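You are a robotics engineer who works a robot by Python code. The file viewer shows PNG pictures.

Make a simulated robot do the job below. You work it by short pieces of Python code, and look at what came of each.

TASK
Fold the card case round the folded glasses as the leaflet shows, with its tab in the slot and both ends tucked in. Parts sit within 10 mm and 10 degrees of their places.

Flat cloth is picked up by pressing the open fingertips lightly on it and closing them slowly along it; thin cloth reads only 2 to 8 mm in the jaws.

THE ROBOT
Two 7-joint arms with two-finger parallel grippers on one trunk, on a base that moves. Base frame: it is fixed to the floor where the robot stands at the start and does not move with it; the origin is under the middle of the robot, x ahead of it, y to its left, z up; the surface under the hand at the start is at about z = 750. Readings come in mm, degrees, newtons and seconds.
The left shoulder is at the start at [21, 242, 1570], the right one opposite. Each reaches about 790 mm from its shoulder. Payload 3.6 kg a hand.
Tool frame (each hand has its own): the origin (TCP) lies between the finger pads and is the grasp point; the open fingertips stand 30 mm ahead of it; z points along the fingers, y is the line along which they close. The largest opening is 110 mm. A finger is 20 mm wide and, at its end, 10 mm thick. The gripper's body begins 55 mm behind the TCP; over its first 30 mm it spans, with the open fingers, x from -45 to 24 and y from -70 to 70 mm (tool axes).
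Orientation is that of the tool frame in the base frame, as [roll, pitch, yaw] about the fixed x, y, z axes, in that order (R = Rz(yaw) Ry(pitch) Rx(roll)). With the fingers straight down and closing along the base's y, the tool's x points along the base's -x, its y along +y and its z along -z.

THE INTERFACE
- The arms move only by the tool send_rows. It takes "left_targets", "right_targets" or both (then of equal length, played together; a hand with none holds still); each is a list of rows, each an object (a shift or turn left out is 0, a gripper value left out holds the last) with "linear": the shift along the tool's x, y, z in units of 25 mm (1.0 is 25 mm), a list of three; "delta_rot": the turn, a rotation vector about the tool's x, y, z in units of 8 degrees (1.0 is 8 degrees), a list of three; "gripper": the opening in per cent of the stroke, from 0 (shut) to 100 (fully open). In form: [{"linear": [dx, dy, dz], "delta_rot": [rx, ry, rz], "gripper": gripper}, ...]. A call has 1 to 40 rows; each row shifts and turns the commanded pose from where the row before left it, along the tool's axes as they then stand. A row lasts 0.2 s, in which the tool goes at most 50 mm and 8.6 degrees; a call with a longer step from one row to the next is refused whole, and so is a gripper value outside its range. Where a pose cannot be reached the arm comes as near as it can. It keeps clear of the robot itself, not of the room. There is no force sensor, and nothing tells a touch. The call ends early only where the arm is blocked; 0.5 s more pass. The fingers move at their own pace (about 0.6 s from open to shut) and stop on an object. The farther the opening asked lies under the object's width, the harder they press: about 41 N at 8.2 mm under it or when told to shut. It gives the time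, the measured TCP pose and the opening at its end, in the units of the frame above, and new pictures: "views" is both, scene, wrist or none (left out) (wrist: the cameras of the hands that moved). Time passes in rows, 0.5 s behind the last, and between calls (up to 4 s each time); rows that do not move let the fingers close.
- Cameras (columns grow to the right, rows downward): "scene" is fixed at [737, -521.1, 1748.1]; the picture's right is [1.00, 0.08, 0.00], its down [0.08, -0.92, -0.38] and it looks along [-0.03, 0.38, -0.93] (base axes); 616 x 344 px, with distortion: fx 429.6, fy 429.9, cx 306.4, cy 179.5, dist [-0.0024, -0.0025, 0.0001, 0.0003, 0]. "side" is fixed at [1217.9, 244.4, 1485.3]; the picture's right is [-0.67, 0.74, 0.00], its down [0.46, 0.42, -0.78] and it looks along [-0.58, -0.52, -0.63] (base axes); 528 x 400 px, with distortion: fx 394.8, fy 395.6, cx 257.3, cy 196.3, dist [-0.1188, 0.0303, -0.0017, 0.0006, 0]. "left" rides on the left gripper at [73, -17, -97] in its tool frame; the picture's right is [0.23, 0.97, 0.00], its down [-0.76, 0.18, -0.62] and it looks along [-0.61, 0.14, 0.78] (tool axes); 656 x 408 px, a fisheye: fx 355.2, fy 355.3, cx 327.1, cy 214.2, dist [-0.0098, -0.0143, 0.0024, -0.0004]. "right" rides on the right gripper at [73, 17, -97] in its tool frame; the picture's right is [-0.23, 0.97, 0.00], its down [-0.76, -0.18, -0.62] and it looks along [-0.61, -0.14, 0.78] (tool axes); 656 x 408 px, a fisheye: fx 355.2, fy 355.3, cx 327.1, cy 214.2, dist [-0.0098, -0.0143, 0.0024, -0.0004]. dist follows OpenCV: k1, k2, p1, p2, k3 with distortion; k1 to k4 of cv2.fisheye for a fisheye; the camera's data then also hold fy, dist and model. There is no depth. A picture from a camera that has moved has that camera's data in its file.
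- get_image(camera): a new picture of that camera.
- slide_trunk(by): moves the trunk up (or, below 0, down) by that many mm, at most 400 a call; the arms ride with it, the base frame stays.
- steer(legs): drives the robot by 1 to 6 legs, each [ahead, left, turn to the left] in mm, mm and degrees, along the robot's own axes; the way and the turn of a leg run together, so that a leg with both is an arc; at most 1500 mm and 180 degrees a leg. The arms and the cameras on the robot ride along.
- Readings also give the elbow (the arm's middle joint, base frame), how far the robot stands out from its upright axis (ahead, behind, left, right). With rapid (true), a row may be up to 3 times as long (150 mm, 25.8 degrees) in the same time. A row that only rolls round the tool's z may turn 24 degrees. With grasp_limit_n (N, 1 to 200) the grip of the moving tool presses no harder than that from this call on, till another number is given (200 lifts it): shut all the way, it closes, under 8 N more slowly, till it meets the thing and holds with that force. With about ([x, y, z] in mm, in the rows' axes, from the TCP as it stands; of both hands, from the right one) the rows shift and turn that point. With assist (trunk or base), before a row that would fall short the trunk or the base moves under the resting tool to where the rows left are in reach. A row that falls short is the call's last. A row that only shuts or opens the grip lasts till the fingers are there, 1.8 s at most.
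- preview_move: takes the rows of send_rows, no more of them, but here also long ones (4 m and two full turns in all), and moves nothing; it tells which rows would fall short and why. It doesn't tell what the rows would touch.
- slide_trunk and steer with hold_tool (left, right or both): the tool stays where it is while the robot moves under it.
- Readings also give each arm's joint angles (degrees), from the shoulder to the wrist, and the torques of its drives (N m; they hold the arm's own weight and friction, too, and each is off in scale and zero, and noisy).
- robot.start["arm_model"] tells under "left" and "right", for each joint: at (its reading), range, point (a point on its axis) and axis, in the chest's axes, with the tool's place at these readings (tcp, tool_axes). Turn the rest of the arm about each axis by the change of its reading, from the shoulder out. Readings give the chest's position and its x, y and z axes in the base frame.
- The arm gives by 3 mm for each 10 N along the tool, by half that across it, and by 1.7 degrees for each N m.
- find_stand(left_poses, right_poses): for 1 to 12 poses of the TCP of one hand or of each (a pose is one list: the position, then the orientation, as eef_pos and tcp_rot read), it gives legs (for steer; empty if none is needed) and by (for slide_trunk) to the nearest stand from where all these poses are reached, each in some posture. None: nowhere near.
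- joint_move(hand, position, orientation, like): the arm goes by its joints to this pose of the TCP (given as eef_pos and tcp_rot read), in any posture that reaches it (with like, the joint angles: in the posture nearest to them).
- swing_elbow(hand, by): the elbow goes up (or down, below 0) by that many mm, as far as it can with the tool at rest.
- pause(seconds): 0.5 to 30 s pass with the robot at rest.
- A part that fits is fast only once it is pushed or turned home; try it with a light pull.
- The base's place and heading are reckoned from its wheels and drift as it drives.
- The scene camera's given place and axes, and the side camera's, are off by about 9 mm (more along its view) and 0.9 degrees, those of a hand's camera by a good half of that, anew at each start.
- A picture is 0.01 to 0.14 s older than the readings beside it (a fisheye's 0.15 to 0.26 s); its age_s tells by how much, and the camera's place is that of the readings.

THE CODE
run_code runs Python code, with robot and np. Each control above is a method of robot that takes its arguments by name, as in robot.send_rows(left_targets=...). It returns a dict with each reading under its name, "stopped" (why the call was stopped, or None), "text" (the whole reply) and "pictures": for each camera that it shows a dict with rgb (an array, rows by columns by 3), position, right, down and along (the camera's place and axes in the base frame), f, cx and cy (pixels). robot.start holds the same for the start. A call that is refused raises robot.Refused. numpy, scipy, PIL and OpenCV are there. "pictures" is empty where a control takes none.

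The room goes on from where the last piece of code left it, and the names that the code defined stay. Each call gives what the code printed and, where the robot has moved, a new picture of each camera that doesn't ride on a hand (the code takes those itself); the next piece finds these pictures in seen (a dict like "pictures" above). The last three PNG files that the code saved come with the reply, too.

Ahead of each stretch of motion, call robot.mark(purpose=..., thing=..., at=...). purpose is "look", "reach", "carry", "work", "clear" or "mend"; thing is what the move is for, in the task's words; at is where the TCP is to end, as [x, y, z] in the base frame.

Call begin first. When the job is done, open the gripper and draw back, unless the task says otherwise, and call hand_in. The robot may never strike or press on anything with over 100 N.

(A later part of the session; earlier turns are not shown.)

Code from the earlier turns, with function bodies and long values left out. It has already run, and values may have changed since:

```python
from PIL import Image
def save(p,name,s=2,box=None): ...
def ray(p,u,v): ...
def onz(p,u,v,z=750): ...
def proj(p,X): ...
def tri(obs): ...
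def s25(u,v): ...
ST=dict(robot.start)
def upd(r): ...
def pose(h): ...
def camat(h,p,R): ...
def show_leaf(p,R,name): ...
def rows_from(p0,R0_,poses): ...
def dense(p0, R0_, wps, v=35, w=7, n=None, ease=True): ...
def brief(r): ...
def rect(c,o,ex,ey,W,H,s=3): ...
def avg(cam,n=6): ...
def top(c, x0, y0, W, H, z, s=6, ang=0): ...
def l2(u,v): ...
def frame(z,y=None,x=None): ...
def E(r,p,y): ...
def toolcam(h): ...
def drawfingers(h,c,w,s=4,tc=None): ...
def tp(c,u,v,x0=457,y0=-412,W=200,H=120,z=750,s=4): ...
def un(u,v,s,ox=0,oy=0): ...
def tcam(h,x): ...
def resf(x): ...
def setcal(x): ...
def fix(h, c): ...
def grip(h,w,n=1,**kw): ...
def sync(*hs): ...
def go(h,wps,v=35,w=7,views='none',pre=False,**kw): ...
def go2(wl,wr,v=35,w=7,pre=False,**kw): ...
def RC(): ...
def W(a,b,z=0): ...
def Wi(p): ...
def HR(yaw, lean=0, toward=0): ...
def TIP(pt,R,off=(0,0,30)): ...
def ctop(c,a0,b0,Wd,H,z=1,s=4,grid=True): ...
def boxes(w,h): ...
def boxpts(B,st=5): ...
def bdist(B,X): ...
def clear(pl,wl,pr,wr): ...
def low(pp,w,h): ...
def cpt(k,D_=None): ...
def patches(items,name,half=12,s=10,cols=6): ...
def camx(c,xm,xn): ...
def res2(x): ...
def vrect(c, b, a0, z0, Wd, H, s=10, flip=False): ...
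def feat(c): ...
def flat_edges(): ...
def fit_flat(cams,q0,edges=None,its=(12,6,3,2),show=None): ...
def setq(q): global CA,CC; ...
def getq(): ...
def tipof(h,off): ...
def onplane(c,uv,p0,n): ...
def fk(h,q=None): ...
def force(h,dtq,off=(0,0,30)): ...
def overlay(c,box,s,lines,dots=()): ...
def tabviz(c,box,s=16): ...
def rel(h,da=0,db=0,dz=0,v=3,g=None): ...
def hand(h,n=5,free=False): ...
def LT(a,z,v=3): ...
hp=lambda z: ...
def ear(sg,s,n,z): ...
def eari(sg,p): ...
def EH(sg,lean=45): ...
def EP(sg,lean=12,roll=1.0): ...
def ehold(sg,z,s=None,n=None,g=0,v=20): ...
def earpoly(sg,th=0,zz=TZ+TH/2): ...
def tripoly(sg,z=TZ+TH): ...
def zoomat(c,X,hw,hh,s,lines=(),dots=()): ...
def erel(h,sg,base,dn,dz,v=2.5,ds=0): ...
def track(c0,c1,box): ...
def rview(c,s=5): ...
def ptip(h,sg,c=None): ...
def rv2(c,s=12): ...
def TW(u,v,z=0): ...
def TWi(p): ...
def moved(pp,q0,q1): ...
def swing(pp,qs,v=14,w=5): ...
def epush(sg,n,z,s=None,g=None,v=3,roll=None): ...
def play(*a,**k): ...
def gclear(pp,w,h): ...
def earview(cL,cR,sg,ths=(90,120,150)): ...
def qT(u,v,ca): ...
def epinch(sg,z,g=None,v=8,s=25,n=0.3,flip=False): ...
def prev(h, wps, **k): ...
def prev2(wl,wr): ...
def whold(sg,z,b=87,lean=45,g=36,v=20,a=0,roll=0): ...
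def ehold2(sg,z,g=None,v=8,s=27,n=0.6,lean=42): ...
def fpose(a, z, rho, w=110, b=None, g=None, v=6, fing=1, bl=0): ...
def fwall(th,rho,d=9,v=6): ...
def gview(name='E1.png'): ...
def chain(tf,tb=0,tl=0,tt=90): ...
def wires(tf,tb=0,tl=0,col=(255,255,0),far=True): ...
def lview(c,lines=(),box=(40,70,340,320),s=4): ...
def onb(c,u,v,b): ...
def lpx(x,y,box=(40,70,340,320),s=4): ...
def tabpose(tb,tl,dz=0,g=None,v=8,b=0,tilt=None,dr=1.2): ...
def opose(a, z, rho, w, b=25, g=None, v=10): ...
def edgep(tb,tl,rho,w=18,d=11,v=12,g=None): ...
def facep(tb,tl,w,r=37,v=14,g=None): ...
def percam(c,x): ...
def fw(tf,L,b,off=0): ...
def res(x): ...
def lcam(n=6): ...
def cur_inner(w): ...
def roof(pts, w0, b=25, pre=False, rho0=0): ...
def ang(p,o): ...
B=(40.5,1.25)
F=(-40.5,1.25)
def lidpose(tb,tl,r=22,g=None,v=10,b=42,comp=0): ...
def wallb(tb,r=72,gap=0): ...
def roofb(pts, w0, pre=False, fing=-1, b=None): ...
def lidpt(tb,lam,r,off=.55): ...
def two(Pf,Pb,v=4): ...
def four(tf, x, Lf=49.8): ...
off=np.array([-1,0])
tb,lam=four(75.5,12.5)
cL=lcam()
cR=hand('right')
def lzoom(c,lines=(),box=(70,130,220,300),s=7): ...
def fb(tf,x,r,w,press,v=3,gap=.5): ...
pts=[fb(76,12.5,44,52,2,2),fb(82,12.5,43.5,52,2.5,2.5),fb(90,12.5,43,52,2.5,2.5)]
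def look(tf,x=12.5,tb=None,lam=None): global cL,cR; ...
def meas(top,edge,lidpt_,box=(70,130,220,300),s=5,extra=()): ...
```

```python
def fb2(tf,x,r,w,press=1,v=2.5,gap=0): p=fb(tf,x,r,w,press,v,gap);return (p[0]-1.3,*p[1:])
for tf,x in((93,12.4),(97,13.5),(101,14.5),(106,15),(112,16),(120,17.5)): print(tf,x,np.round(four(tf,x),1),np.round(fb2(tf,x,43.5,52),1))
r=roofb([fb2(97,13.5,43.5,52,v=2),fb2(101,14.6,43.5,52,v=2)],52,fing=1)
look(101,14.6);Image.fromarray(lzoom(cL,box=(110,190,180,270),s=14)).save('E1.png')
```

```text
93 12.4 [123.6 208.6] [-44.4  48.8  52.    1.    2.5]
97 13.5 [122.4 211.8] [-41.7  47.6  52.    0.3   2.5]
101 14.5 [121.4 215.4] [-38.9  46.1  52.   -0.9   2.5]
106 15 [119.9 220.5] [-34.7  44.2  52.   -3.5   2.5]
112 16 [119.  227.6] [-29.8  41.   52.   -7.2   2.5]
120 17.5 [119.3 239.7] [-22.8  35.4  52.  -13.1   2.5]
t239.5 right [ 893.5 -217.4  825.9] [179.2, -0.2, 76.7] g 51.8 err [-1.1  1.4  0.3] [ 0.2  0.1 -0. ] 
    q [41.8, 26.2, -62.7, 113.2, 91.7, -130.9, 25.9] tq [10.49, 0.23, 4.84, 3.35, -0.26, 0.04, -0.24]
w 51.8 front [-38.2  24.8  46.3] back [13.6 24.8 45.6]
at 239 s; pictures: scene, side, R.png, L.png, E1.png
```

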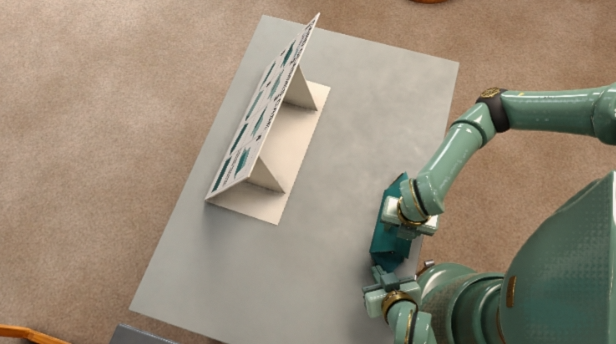

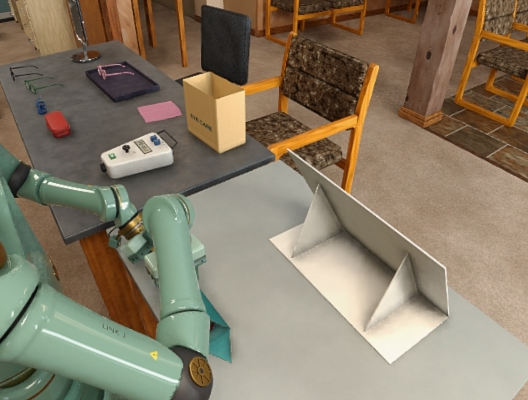

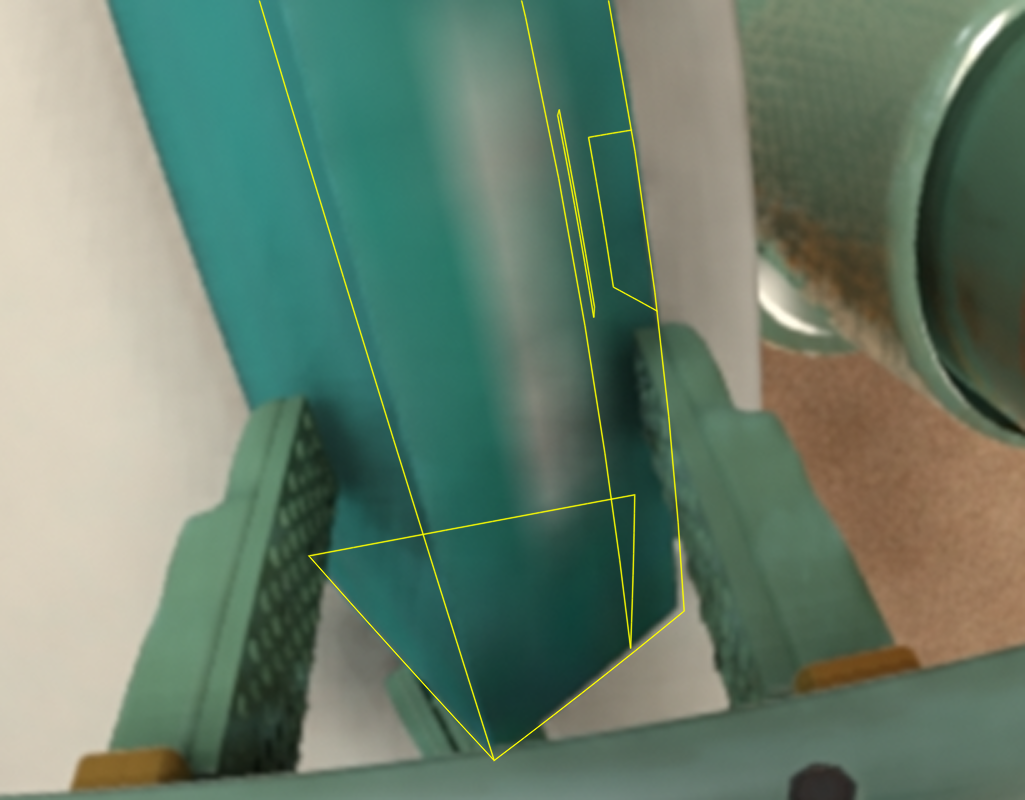

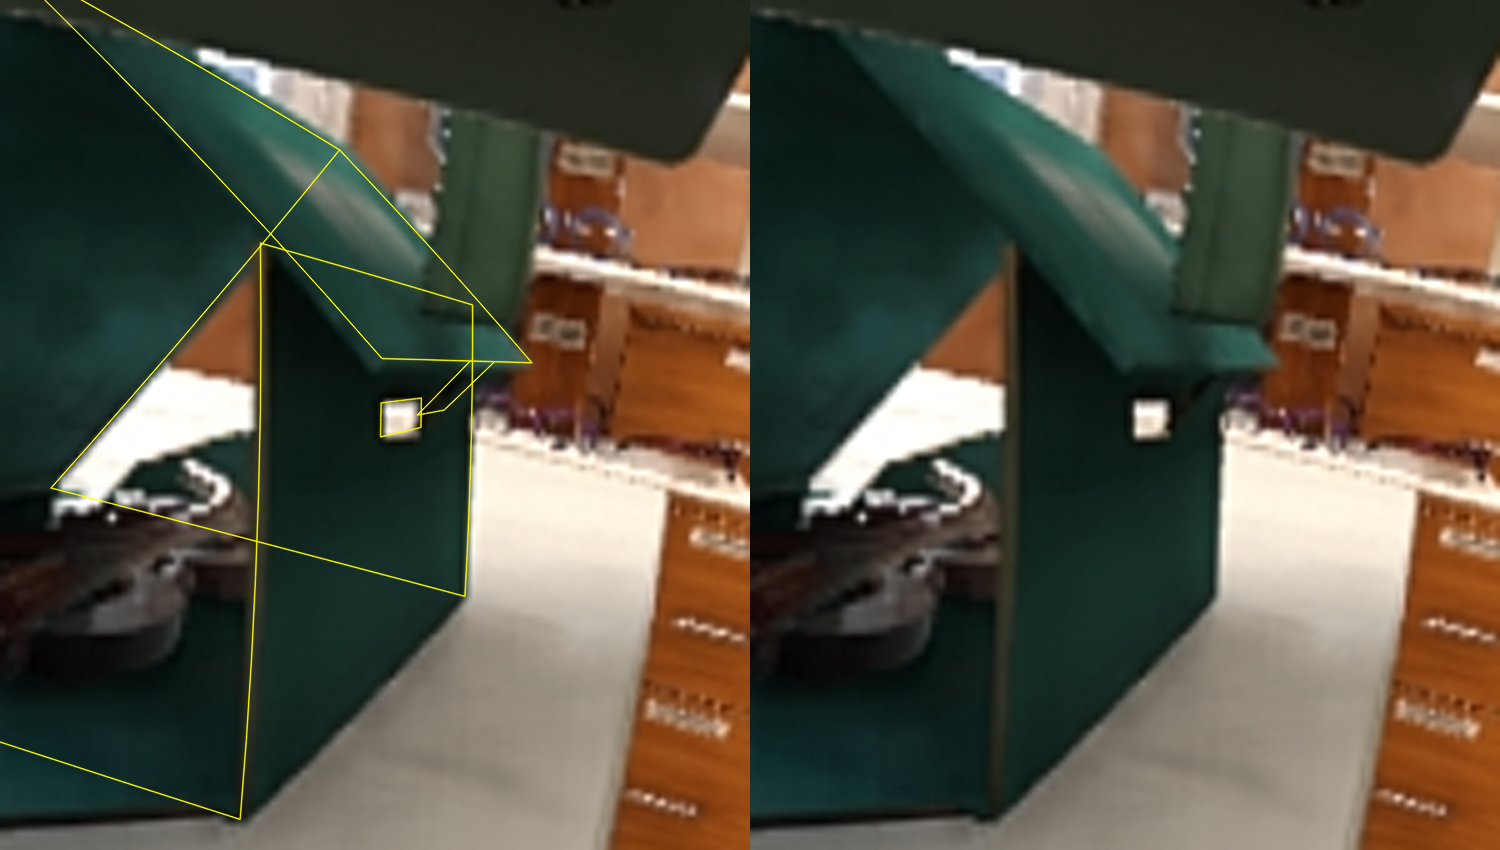

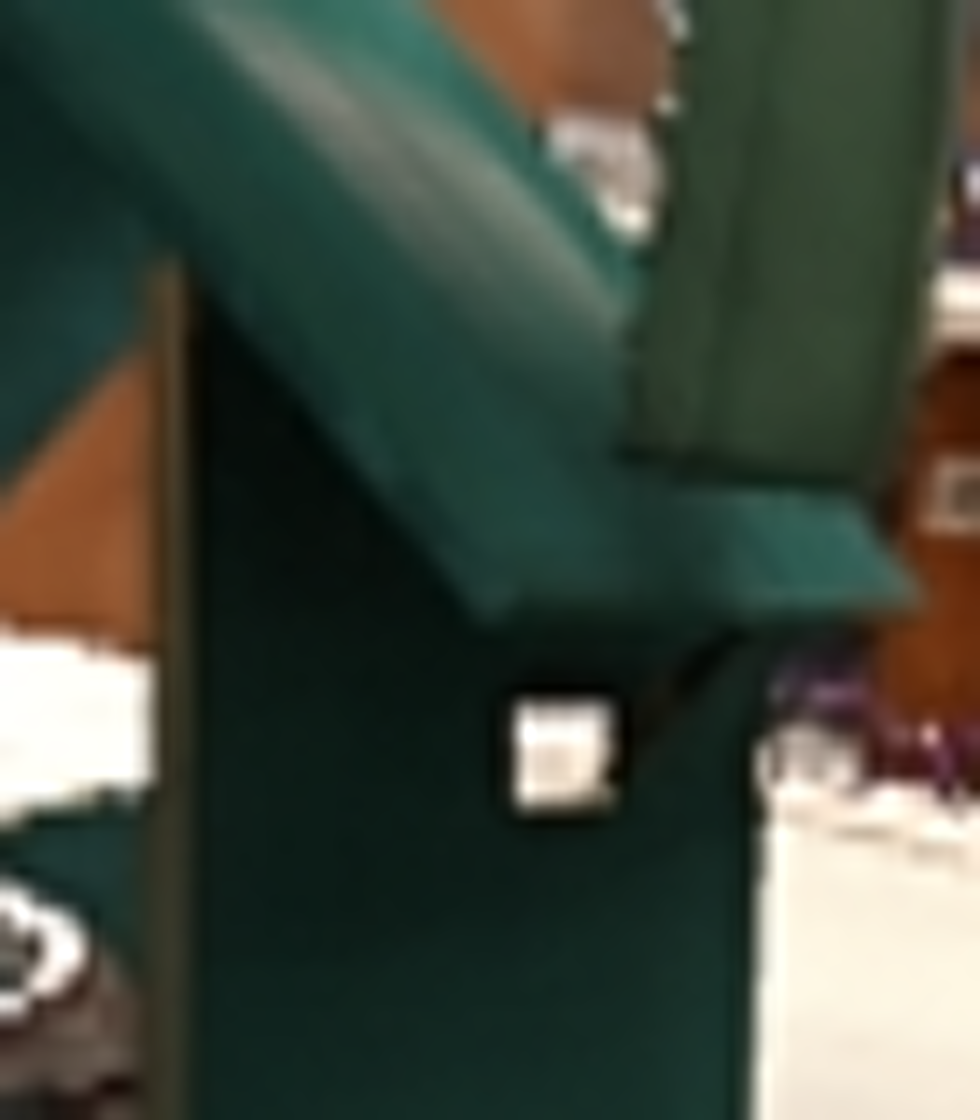

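```python
r=roofb([fb2(105,14.7,43.5,52,v=2),fb2(108.5,15.0,43.5,52,v=2),fb2(112,16,43.5,52,v=2)],52,fing=1)
look(112,16);Image.fromarray(lzoom(cL,box=(120,190,190,270),s=14)).save('E1.png')
```

```text
t241.3 right [ 882.  -215.3  816.6] [172.7, -0.1, 76.7] g 51.9 err [-0.7  0.7 -0.9] [ 0.1 -0.1 -0. ] 
    q [43.2, 24.0, -60.8, 105.1, 97.6, -131.6, 22.1] tq [11.79, 1.17, 4.7, 3.66, -0.21, -0.23, -0.13]
w 51.9 front [-29.1  24.3  40.8] back [22.3 24.3 34.2]
at 241 s; pictures: scene, side, R.png, L.png, E1.png
```

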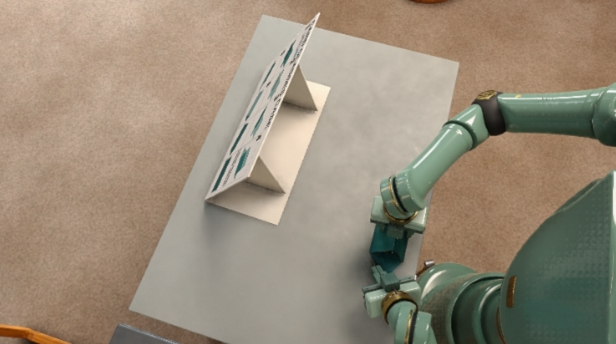

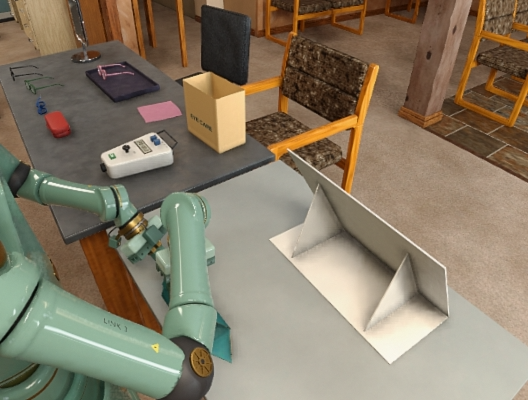

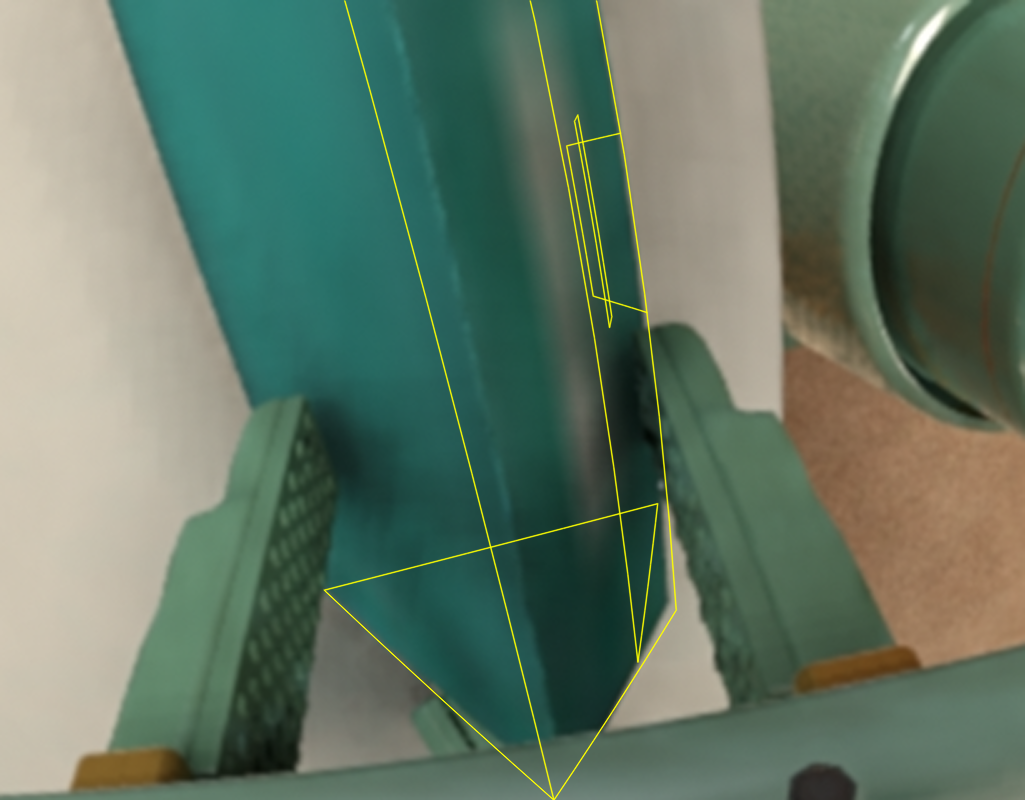

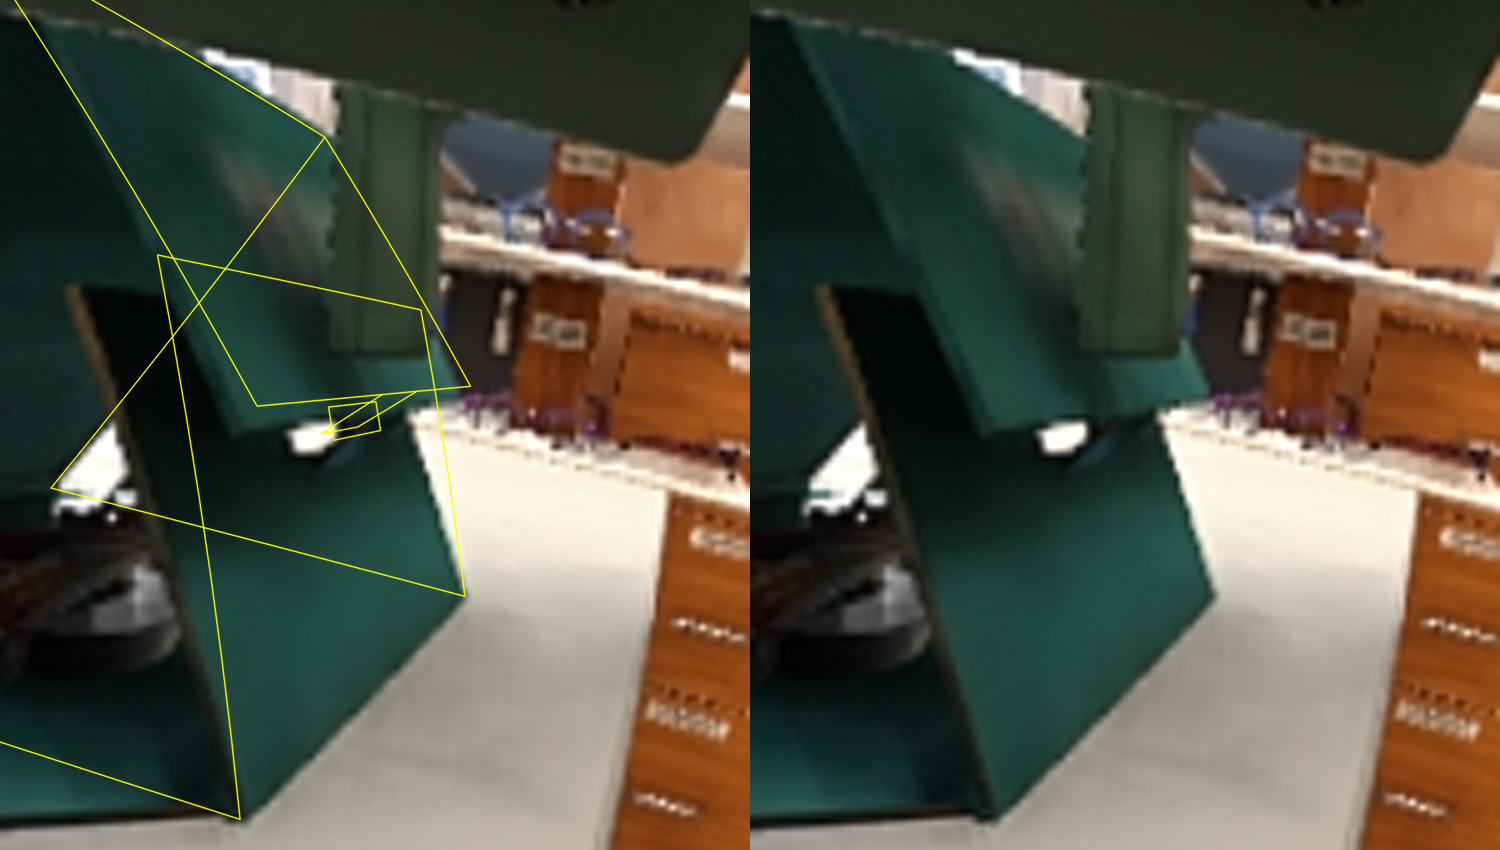

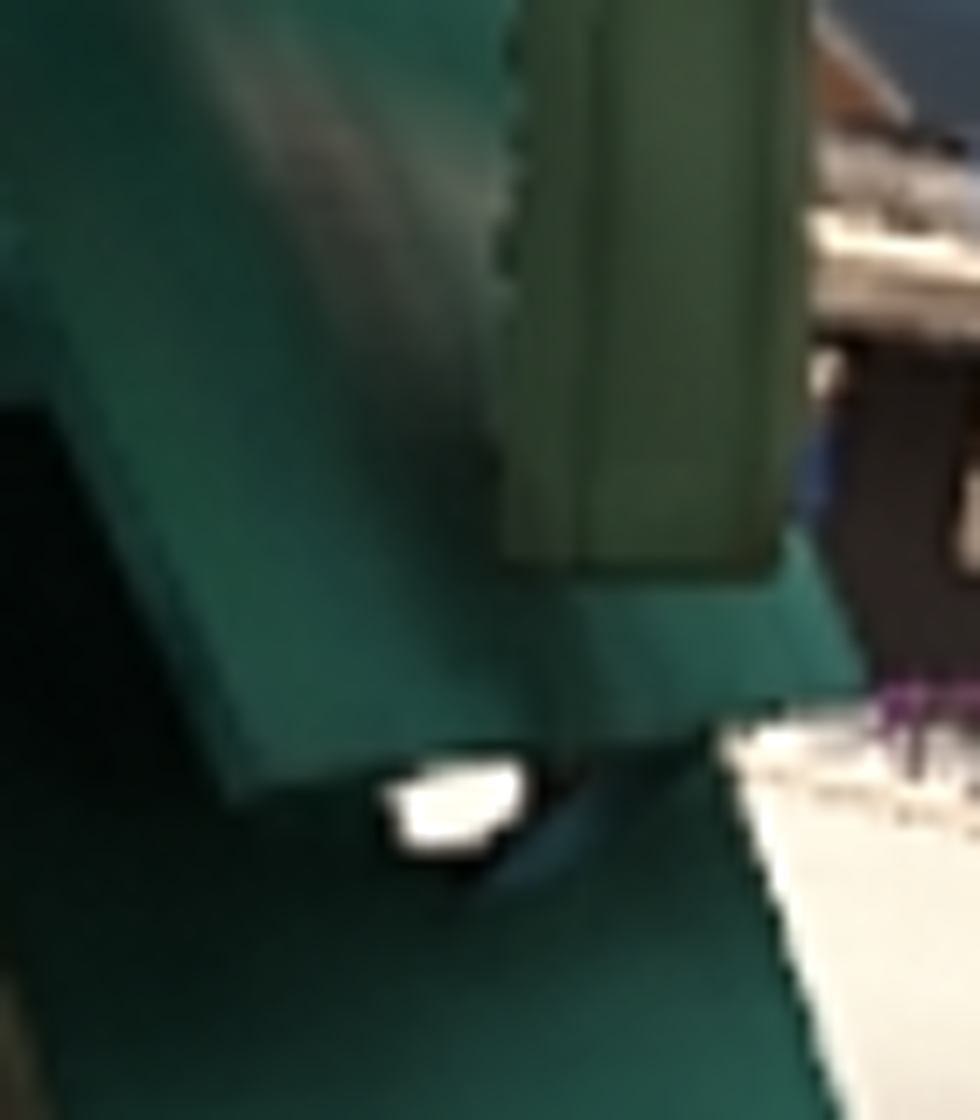

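```python
meas((75,287),(237,433),(55,30))
bx=(120,190,190,270)
T=onb(cL,*lpx(75,287,(70,130,220,300),5),81.7);tf,_=ang(T,F)
for nm,xy,bs in(('tab tip near',(465,900),(13,15)),('tab tip far',(560,865),(-13,-15)),('slot near low',(405,855),(17.5,)),('slot near top',(385,785),(17.5,)),('slot far top',(525,760),(-17.5,)),('root near',(555,760),(15,))):
    for b in bs:
        p=onb(cL,*lpx(*xy,bx,14),b);a_,r_=ang(p,F);print(nm,p,'along',r_,'off',round(r_*np.radians(a_-tf),1))
c=lcam(16);im=lzoom(c,box=(135,195,170,225),s=28).astype(float);im=(255*(im/255)**.5).astype(np.uint8);Image.fromarray(im).save('E1.png')
```

```text
tf 121.6 Lf 48.9 lam 234.0 x 19.6 E [-32.1  81.7  33.6] A [-2.6 74.3] (120.5, 84.8)
tab tip near [-26.7  13.   25.2] along 27.7 off 0.8
tab tip near [-27.1  15.   25.4] along 27.6 off 1.3
tab tip far [-26.2 -13.   25.4] along 28.0 off 0.5
tab tip far [-25.9 -15.   25.2] along 28.1 off 0.1
slot near low [-24.5  17.5  26.9] along 30.3 off -0.2
slot near top [-23.   17.5  29.7] along 33.4 off -0.1
slot far top [-22.6 -17.5  29.6] along 33.6 off -0.4
root near [-29.8  15.   32.2] along 32.7 off 7.2
at 241 s; pictures: E1.png
```

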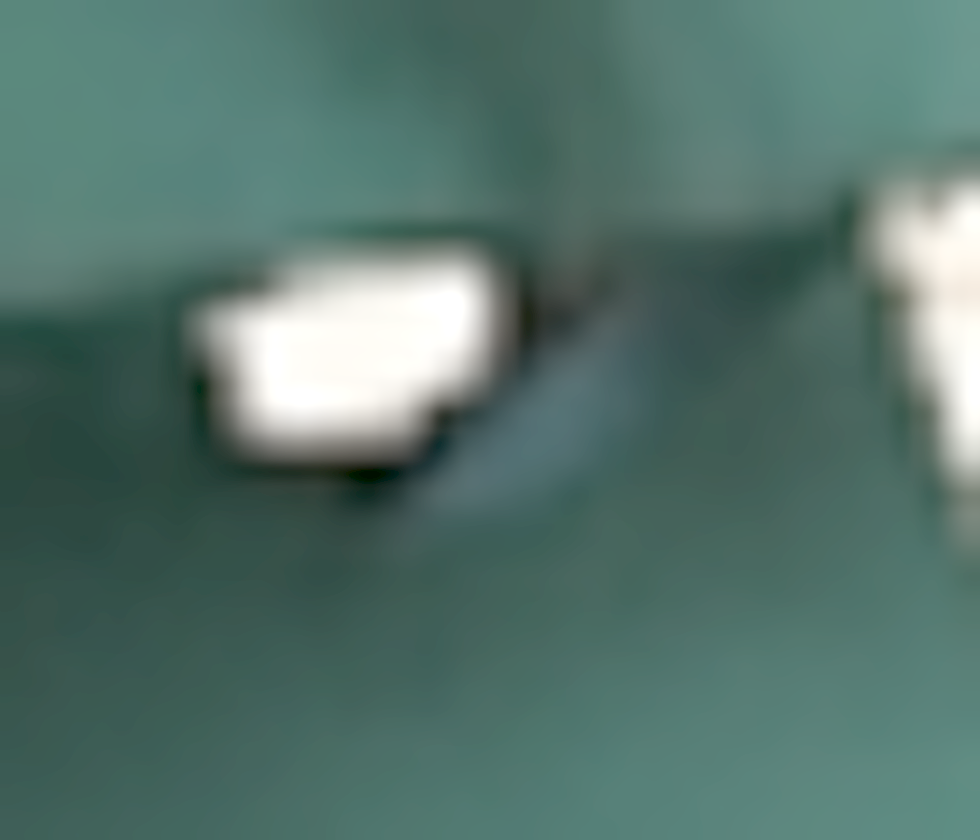

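```python
bx5=(70,130,220,300)
for xy,fk_ in(((479,306),(-43.5,48.6)),((422,315),(-38.2,46.3)),((331,352),(-29.1,40.8)),((616,340),None)):
    print(onb(cL,*lpx(*xy,bx5,5),35),fk_)
for nm,n_,f_ in(('s93',(451,342),(555,352)),('s101',(375,372),(528,366)),('s112',(237,433),(462,398))):
    print(nm,onb(cL,*lpx(*n_,bx5,5),81.7),onb(cL,*lpx(*f_,bx5,5),-81.7))
print('ridge far',onb(cL,*lpx(330,140,bx5,5),-60),[onb(cL,*lpx(205,60,bx5,5),b) for b in(0,20,40)])
im=lview(c,box=(90,110,300,310),s=6).astype(float);Image.fromarray((255*(im/255)**.55).astype(np.uint8)).save('E1.png')
```

```text
[-45.7  35.   48.8] (-43.5, 48.6)
[-39.5  35.   46.5] (-38.2, 46.3)
[-29.9  35.   40.5] (-29.1, 40.8)
[-61.6  35.   48.4] None
s93 [-49.2  81.7  45. ] [-47.3 -81.7  45. ]
s101 [-43.1  81.7  41.2] [-43.  -81.7  41.7]
s112 [-32.1  81.7  33.6] [-32.4 -81.7  33.9]
ridge far [ -5.3 -60.   71.2] [array([ 0.7,  0. , 74.1]), array([-5.3, 20. , 71.7]), array([-11.2,  40. ,  69.4])]
at 241 s; pictures: E1.png
```

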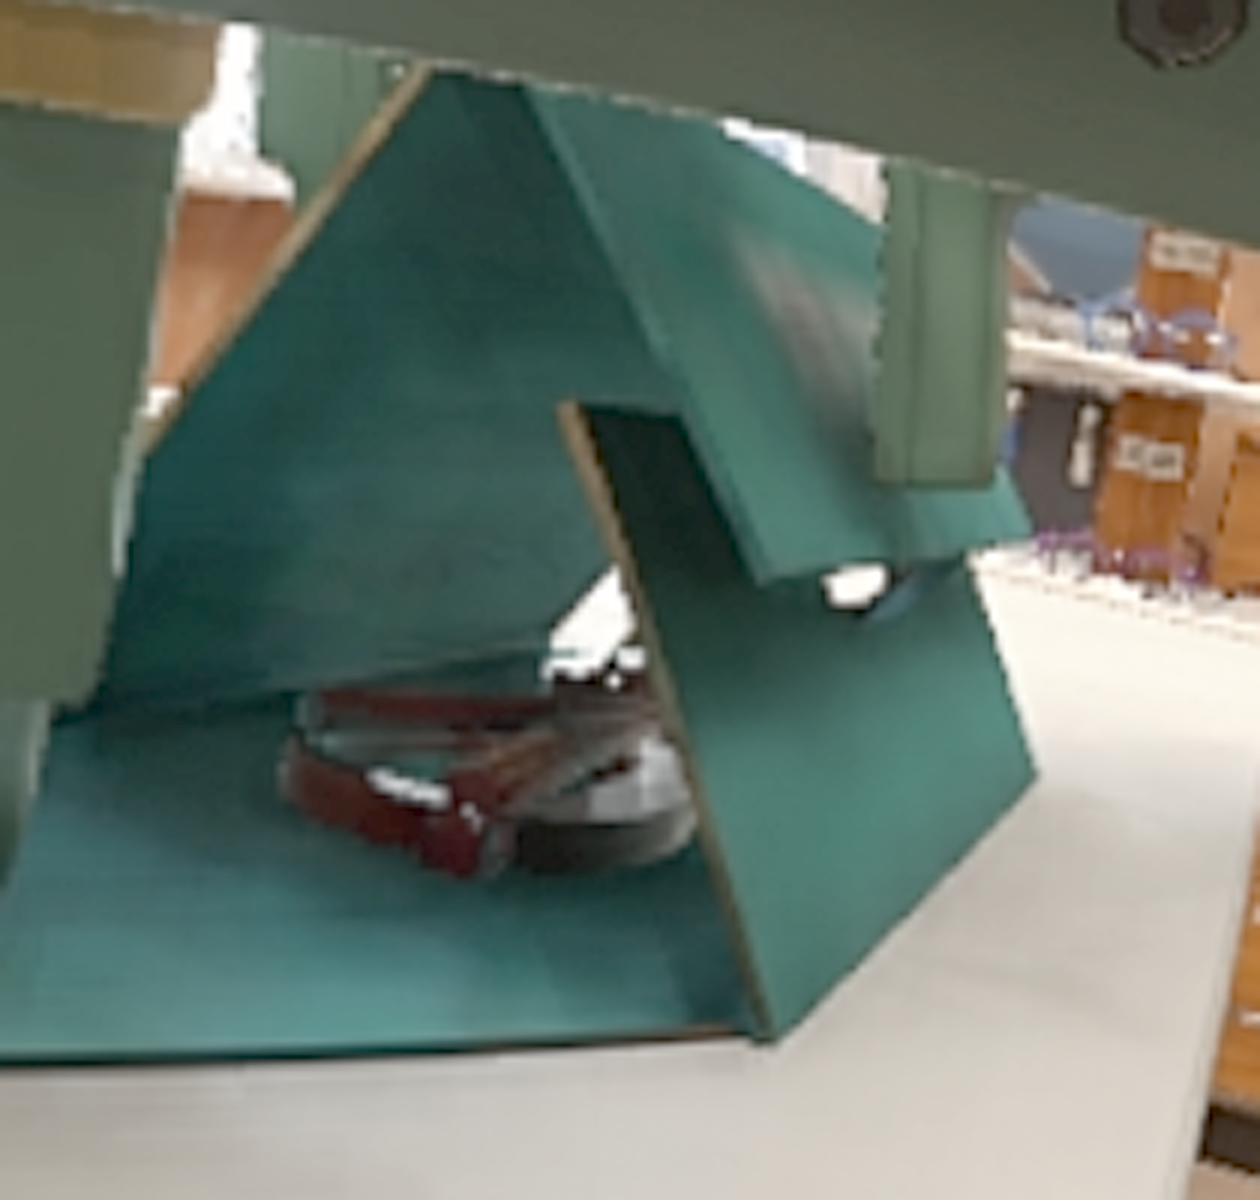

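```python
bx=(90,110,300,310);g=lambda xy,b=81.7:onb(cL,*lpx(*xy,bx,6),b)
P1,P2,L1,L2,T_,F_=g((425,68)),g((160,425)),g((532,95)),g((763,580)),g((568,404)),g((768,1040))
print(P1,ang(P1,B),P2,ang(P2,B),ang(P1,P2[[0,2]]),L1,L2,ang(L2,L1[[0,2]]),T_,F_,ang(T_,F_[[0,2]]))
M=np.c_[(P1-P2)[[0,2]],-(L1-L2)[[0,2]]];t=np.linalg.solve(M,(L2-P2)[[0,2]]);A_=P2+t[0]*(P1-P2);print('apex',A_,ang(A_,B),ang(L2,A_[[0,2]]))
print('back finger',[g((262,155),b) for b in(35,15)])
```

```text
[ 1.2 81.7 66.4] (121.1, 76.0) [19.7 81.7 35. ] (121.7, 39.6) (120.5, 36.4) [-7.9 81.7 65.3] [-32.   81.7  33.6] (232.8, 39.8) [-14.7  81.7  43. ] [-40.5  81.7   1.5] (58.2, 48.8)
apex [-2.4 81.7 72.5] (121.1, 83.2) (232.8, 48.9)
back finger [array([39.9, 35. , 61.3]), array([50.9, 15. , 62.7])]
at 241 s; pictures: none, as the robot has not moved
```

```python
LB,LL,LF=83.0,49.3,49.3
def chain(tf,tb=0,tl=0,tt=87):
    r=np.radians;F=np.array([-40.5,1.25]);B=np.array([40.5,1.25]);u=lambda x:np.array([np.cos(r(x)),np.sin(r(x))])
    A=B+LB*u(tb);Eg=A+LL*u(tb+tl);return dict(top=F+LF*u(180-tf),F=F,B=B,A=A,E=Eg,T=Eg+9.8*u(tb+tl+tt),s0=F+30*u(180-tf),s1=F+33.9*u(180-tf))
def four(tf,x):
    t=np.radians(tf);T=np.array([-40.5-LF*np.cos(t),1.25+LF*np.sin(t)]);Bp=np.array([40.5,1.25]);d=T-Bp;D=np.hypot(*d);l=LL-x
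    tb=np.degrees(np.arctan2(d[1],d[0])-np.arccos((LB**2+D*D-l*l)/(2*LB*D)));A=chain(0,tb)['A'];e=T-A
    return tb,np.degrees(np.arctan2(e[1],e[0]))%360-np.degrees(1.0/l)
def tipw(tf,tb,lam,tt=87):
    c=chain(tf,tb,lam-tb,tt);d=c['T']-c['F'];t=np.radians(tf);return np.round([d@[-np.cos(t),np.sin(t)],d@[-np.sin(t),-np.cos(t)]],1)
for tf,x in((92.6,12.4),(101,14.9),(101,13.3),(104,13.3),(106,13.3),(108,13.6),(111,14.6),(114,15.5),(117,16.4),(120,17)):
    tb,lam=four(tf,x);c=chain(tf,tb,lam-tb);print(tf,x,round(tb,1),round(lam,1),'E',c['E'].round(1),'tip',tipw(tf,tb,lam),np.round(fb(tf,x,43,52,0,gap=0),1))
for Pb in((8.8-2.2,50.4),(13.6-1.3,45.8),(22.3-.8,33.9)): print(np.degrees(np.arctan2(Pb[1]-1.25-.3,Pb[0]-40.5-.5)))
```

```text
92.6 12.4 124.6 209.5 E [-49.6  45.3] tip [35.   6.3] [-44.3  48.8  52.    1.    3. ]
101 14.9 122.6 217.0 E [-43.6  41.5] tip [32.   3.8] [-38.9  45.7  52.   -0.7   3. ]
101 13.3 121.5 216.8 E [-42.4  42.5] tip [33.2  2.8] [-37.6  46.7  52.   -1.8   3. ]
104 13.3 120.4 219.7 E [-39.5  41.4] tip [33.   1.1] [-35.   45.8  52.   -3.6   3. ]
106 13.3 119.8 221.7 E [-37.5  40.5] tip [32.9 -0. ] [-33.2  45.1  52.   -5.    3. ]
108 13.6 119.4 223.8 E [-35.8  39.4] tip [32.7 -1.1] [-31.6  44.2  52.   -6.1   3. ]
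111 14.6 119.4 227.6 E [-33.4  37.1] tip [32.  -2.7] [-29.6  42.2  52.   -7.6   3. ]
114 15.5 119.5 231.9 E [-30.8  34.7] tip [31.6 -4.6] [-27.4  40.   52.   -9.3   3. ]
117 16.4 119.9 236.7 E [-28.  32.] tip [31.5 -6.9] [-25.   37.6  52.  -11.1   3. ]
120 17 120.4 241.8 E [-24.8  29.4] tip [32.1 -9.3] [-22.3  35.2  52.  -13.4   3. ]
125.15307331614127
122.96694068128387
121.08081925581803
at 241 s; pictures: none, as the robot has not moved
```

```python
def fb3(tf,x,r=43,w=52,v=2,press=0,gap=0): p=fb(tf,x,r,w,press,v,gap);return (p[0]+.5,p[1]-.3,*p[2:])
robot.mark(purpose='mend',thing='tab, which landed just below the slot',at=fpose(*fb3(105,13.3)[:2],-4,w=52,b=25)[0].round().tolist())
print(fb3(105,13.3))
r=roofb([fb3(105,13.3,v=1.5)],52,fing=1)
look(105,13.3)
def tabzoom(box=(122,190,167,230)):
    c=lcam(14);im=lzoom(c,box=box,s=22).astype(float);Image.fromarray((255*(im/255)**.5).astype(np.uint8)).save('E1.png')
tabzoom()
```

```text
(np.float64(-33.6), np.float64(45.2), 52, np.float64(-4.3), 2)
t243.3 right [ 886.3 -217.2  823.2] [175.7, 0.2, 76.7] g 51.8 err [-1.4 -0.1  0. ] [-0.2  0.  -0. ] 
    q [42.5, 25.1, -61.3, 109.1, 95.2, -131.2, 23.9] tq [11.5, 0.29, 4.67, 3.39, -0.16, -0.16, -0.13]
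w 51.8 front [-32.2  24.6  45.1] back [19.4 24.6 41.2]
at 243 s; pictures: scene, side, R.png, L.png, E1.png
```

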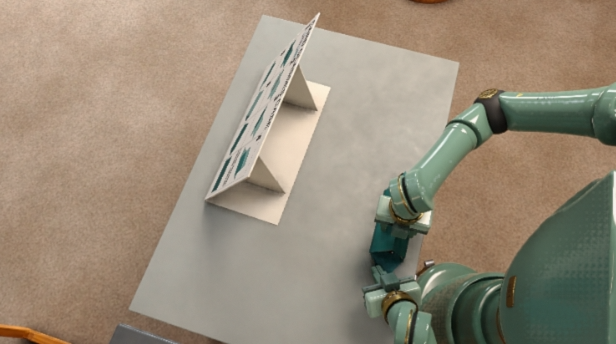

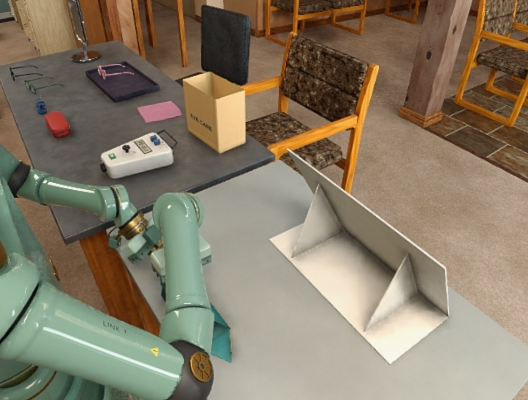

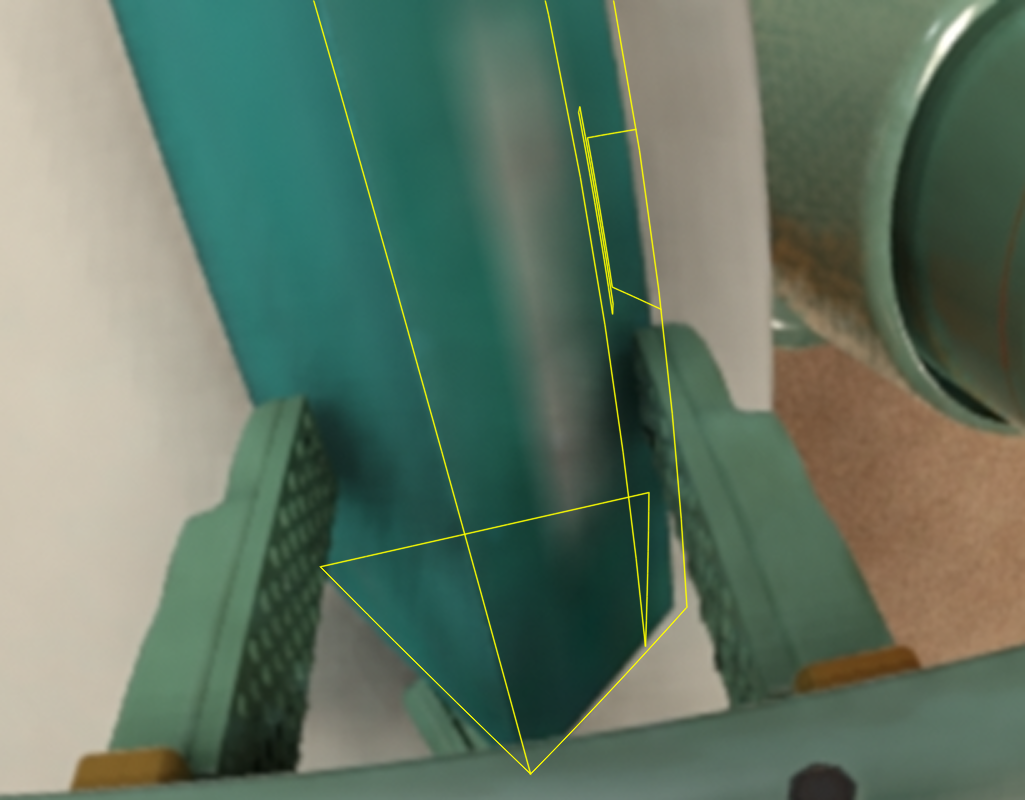

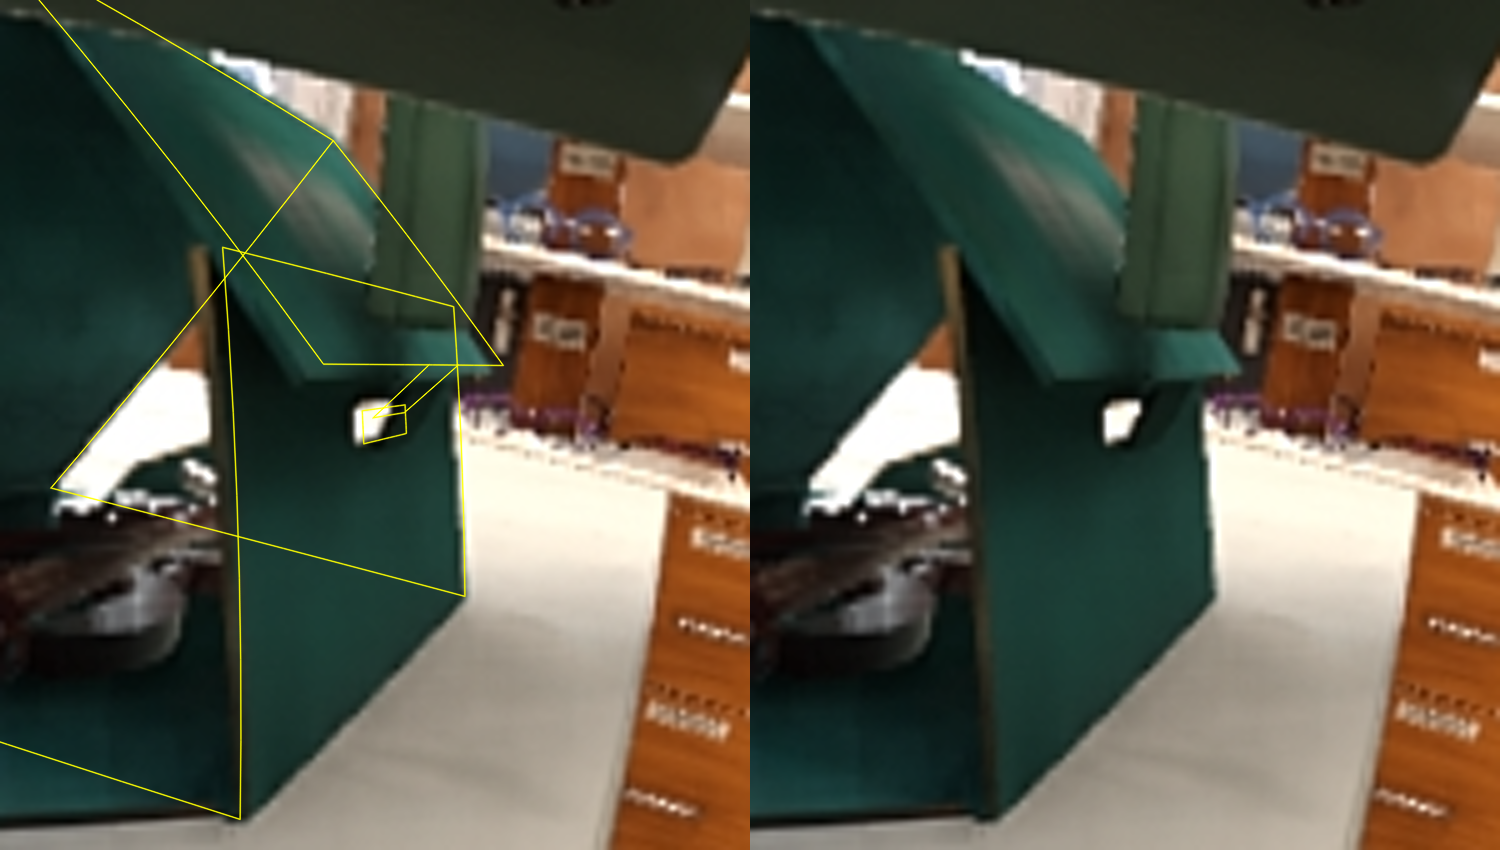

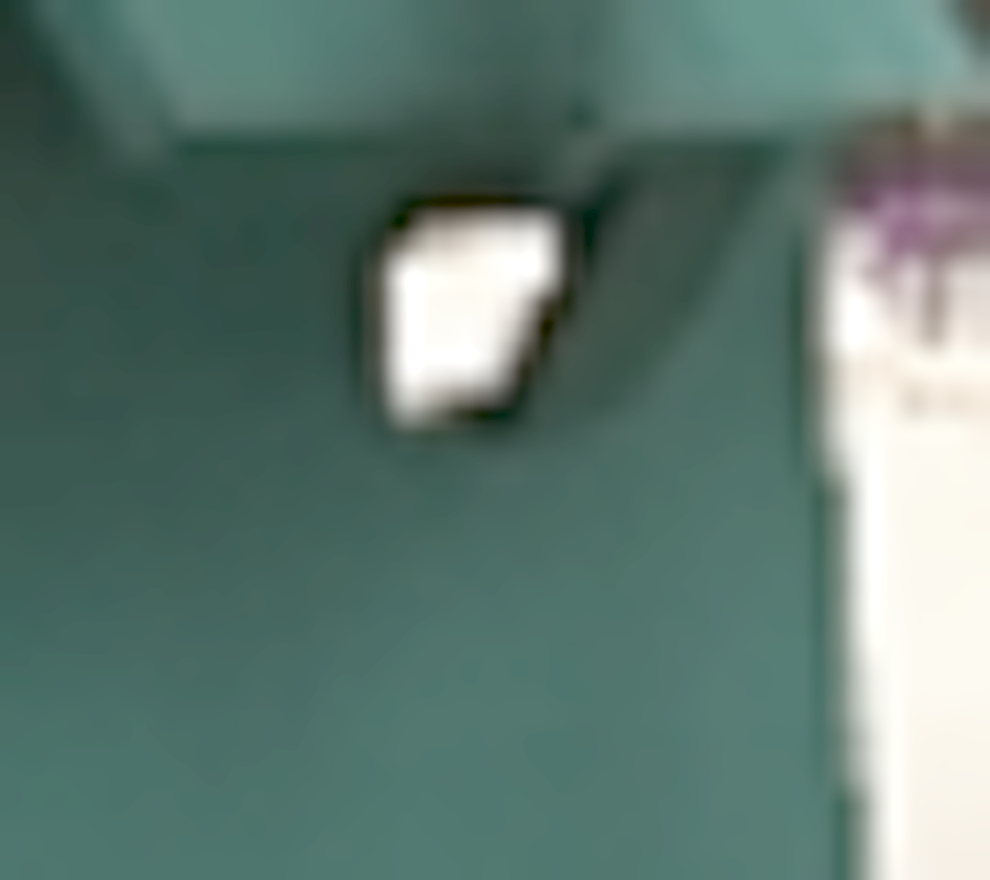

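```python
meas((198,248),(303,380),(75,50))
print(fb3(103,11.7),four(103,11.7))
r=roofb([fb3(103,11.7,v=1.2)],52,fing=1)
look(105,12.7);tabzoom()
```

```text
tf 107.6 Lf 49.4 lam 223.6 x 14.6 E [-37.   81.7  39.3] A [-0.6 73.9] (119.5, 83.5)
(np.float64(-34.1), np.float64(46.800000000000004), 52, np.float64(-4.3), 2) (np.float64(119.64215036182384), np.float64(218.34231634021123))
t244.0 right [ 887.2 -216.5  824.1] [175.7, 0.2, 76.7] g 51.8 err [-1.   0.8 -0.7] [-0.2  0.  -0. ] 
    q [42.7, 25.2, -61.4, 109.4, 95.5, -131.4, 24.2] tq [11.53, 1.03, 4.71, 3.69, -0.11, -0.04, -0.2]
w 51.8 front [-33.   25.3  45.8] back [18.7 25.3 41.9]
at 244 s; pictures: scene, side, R.png, L.png, E1.png
```

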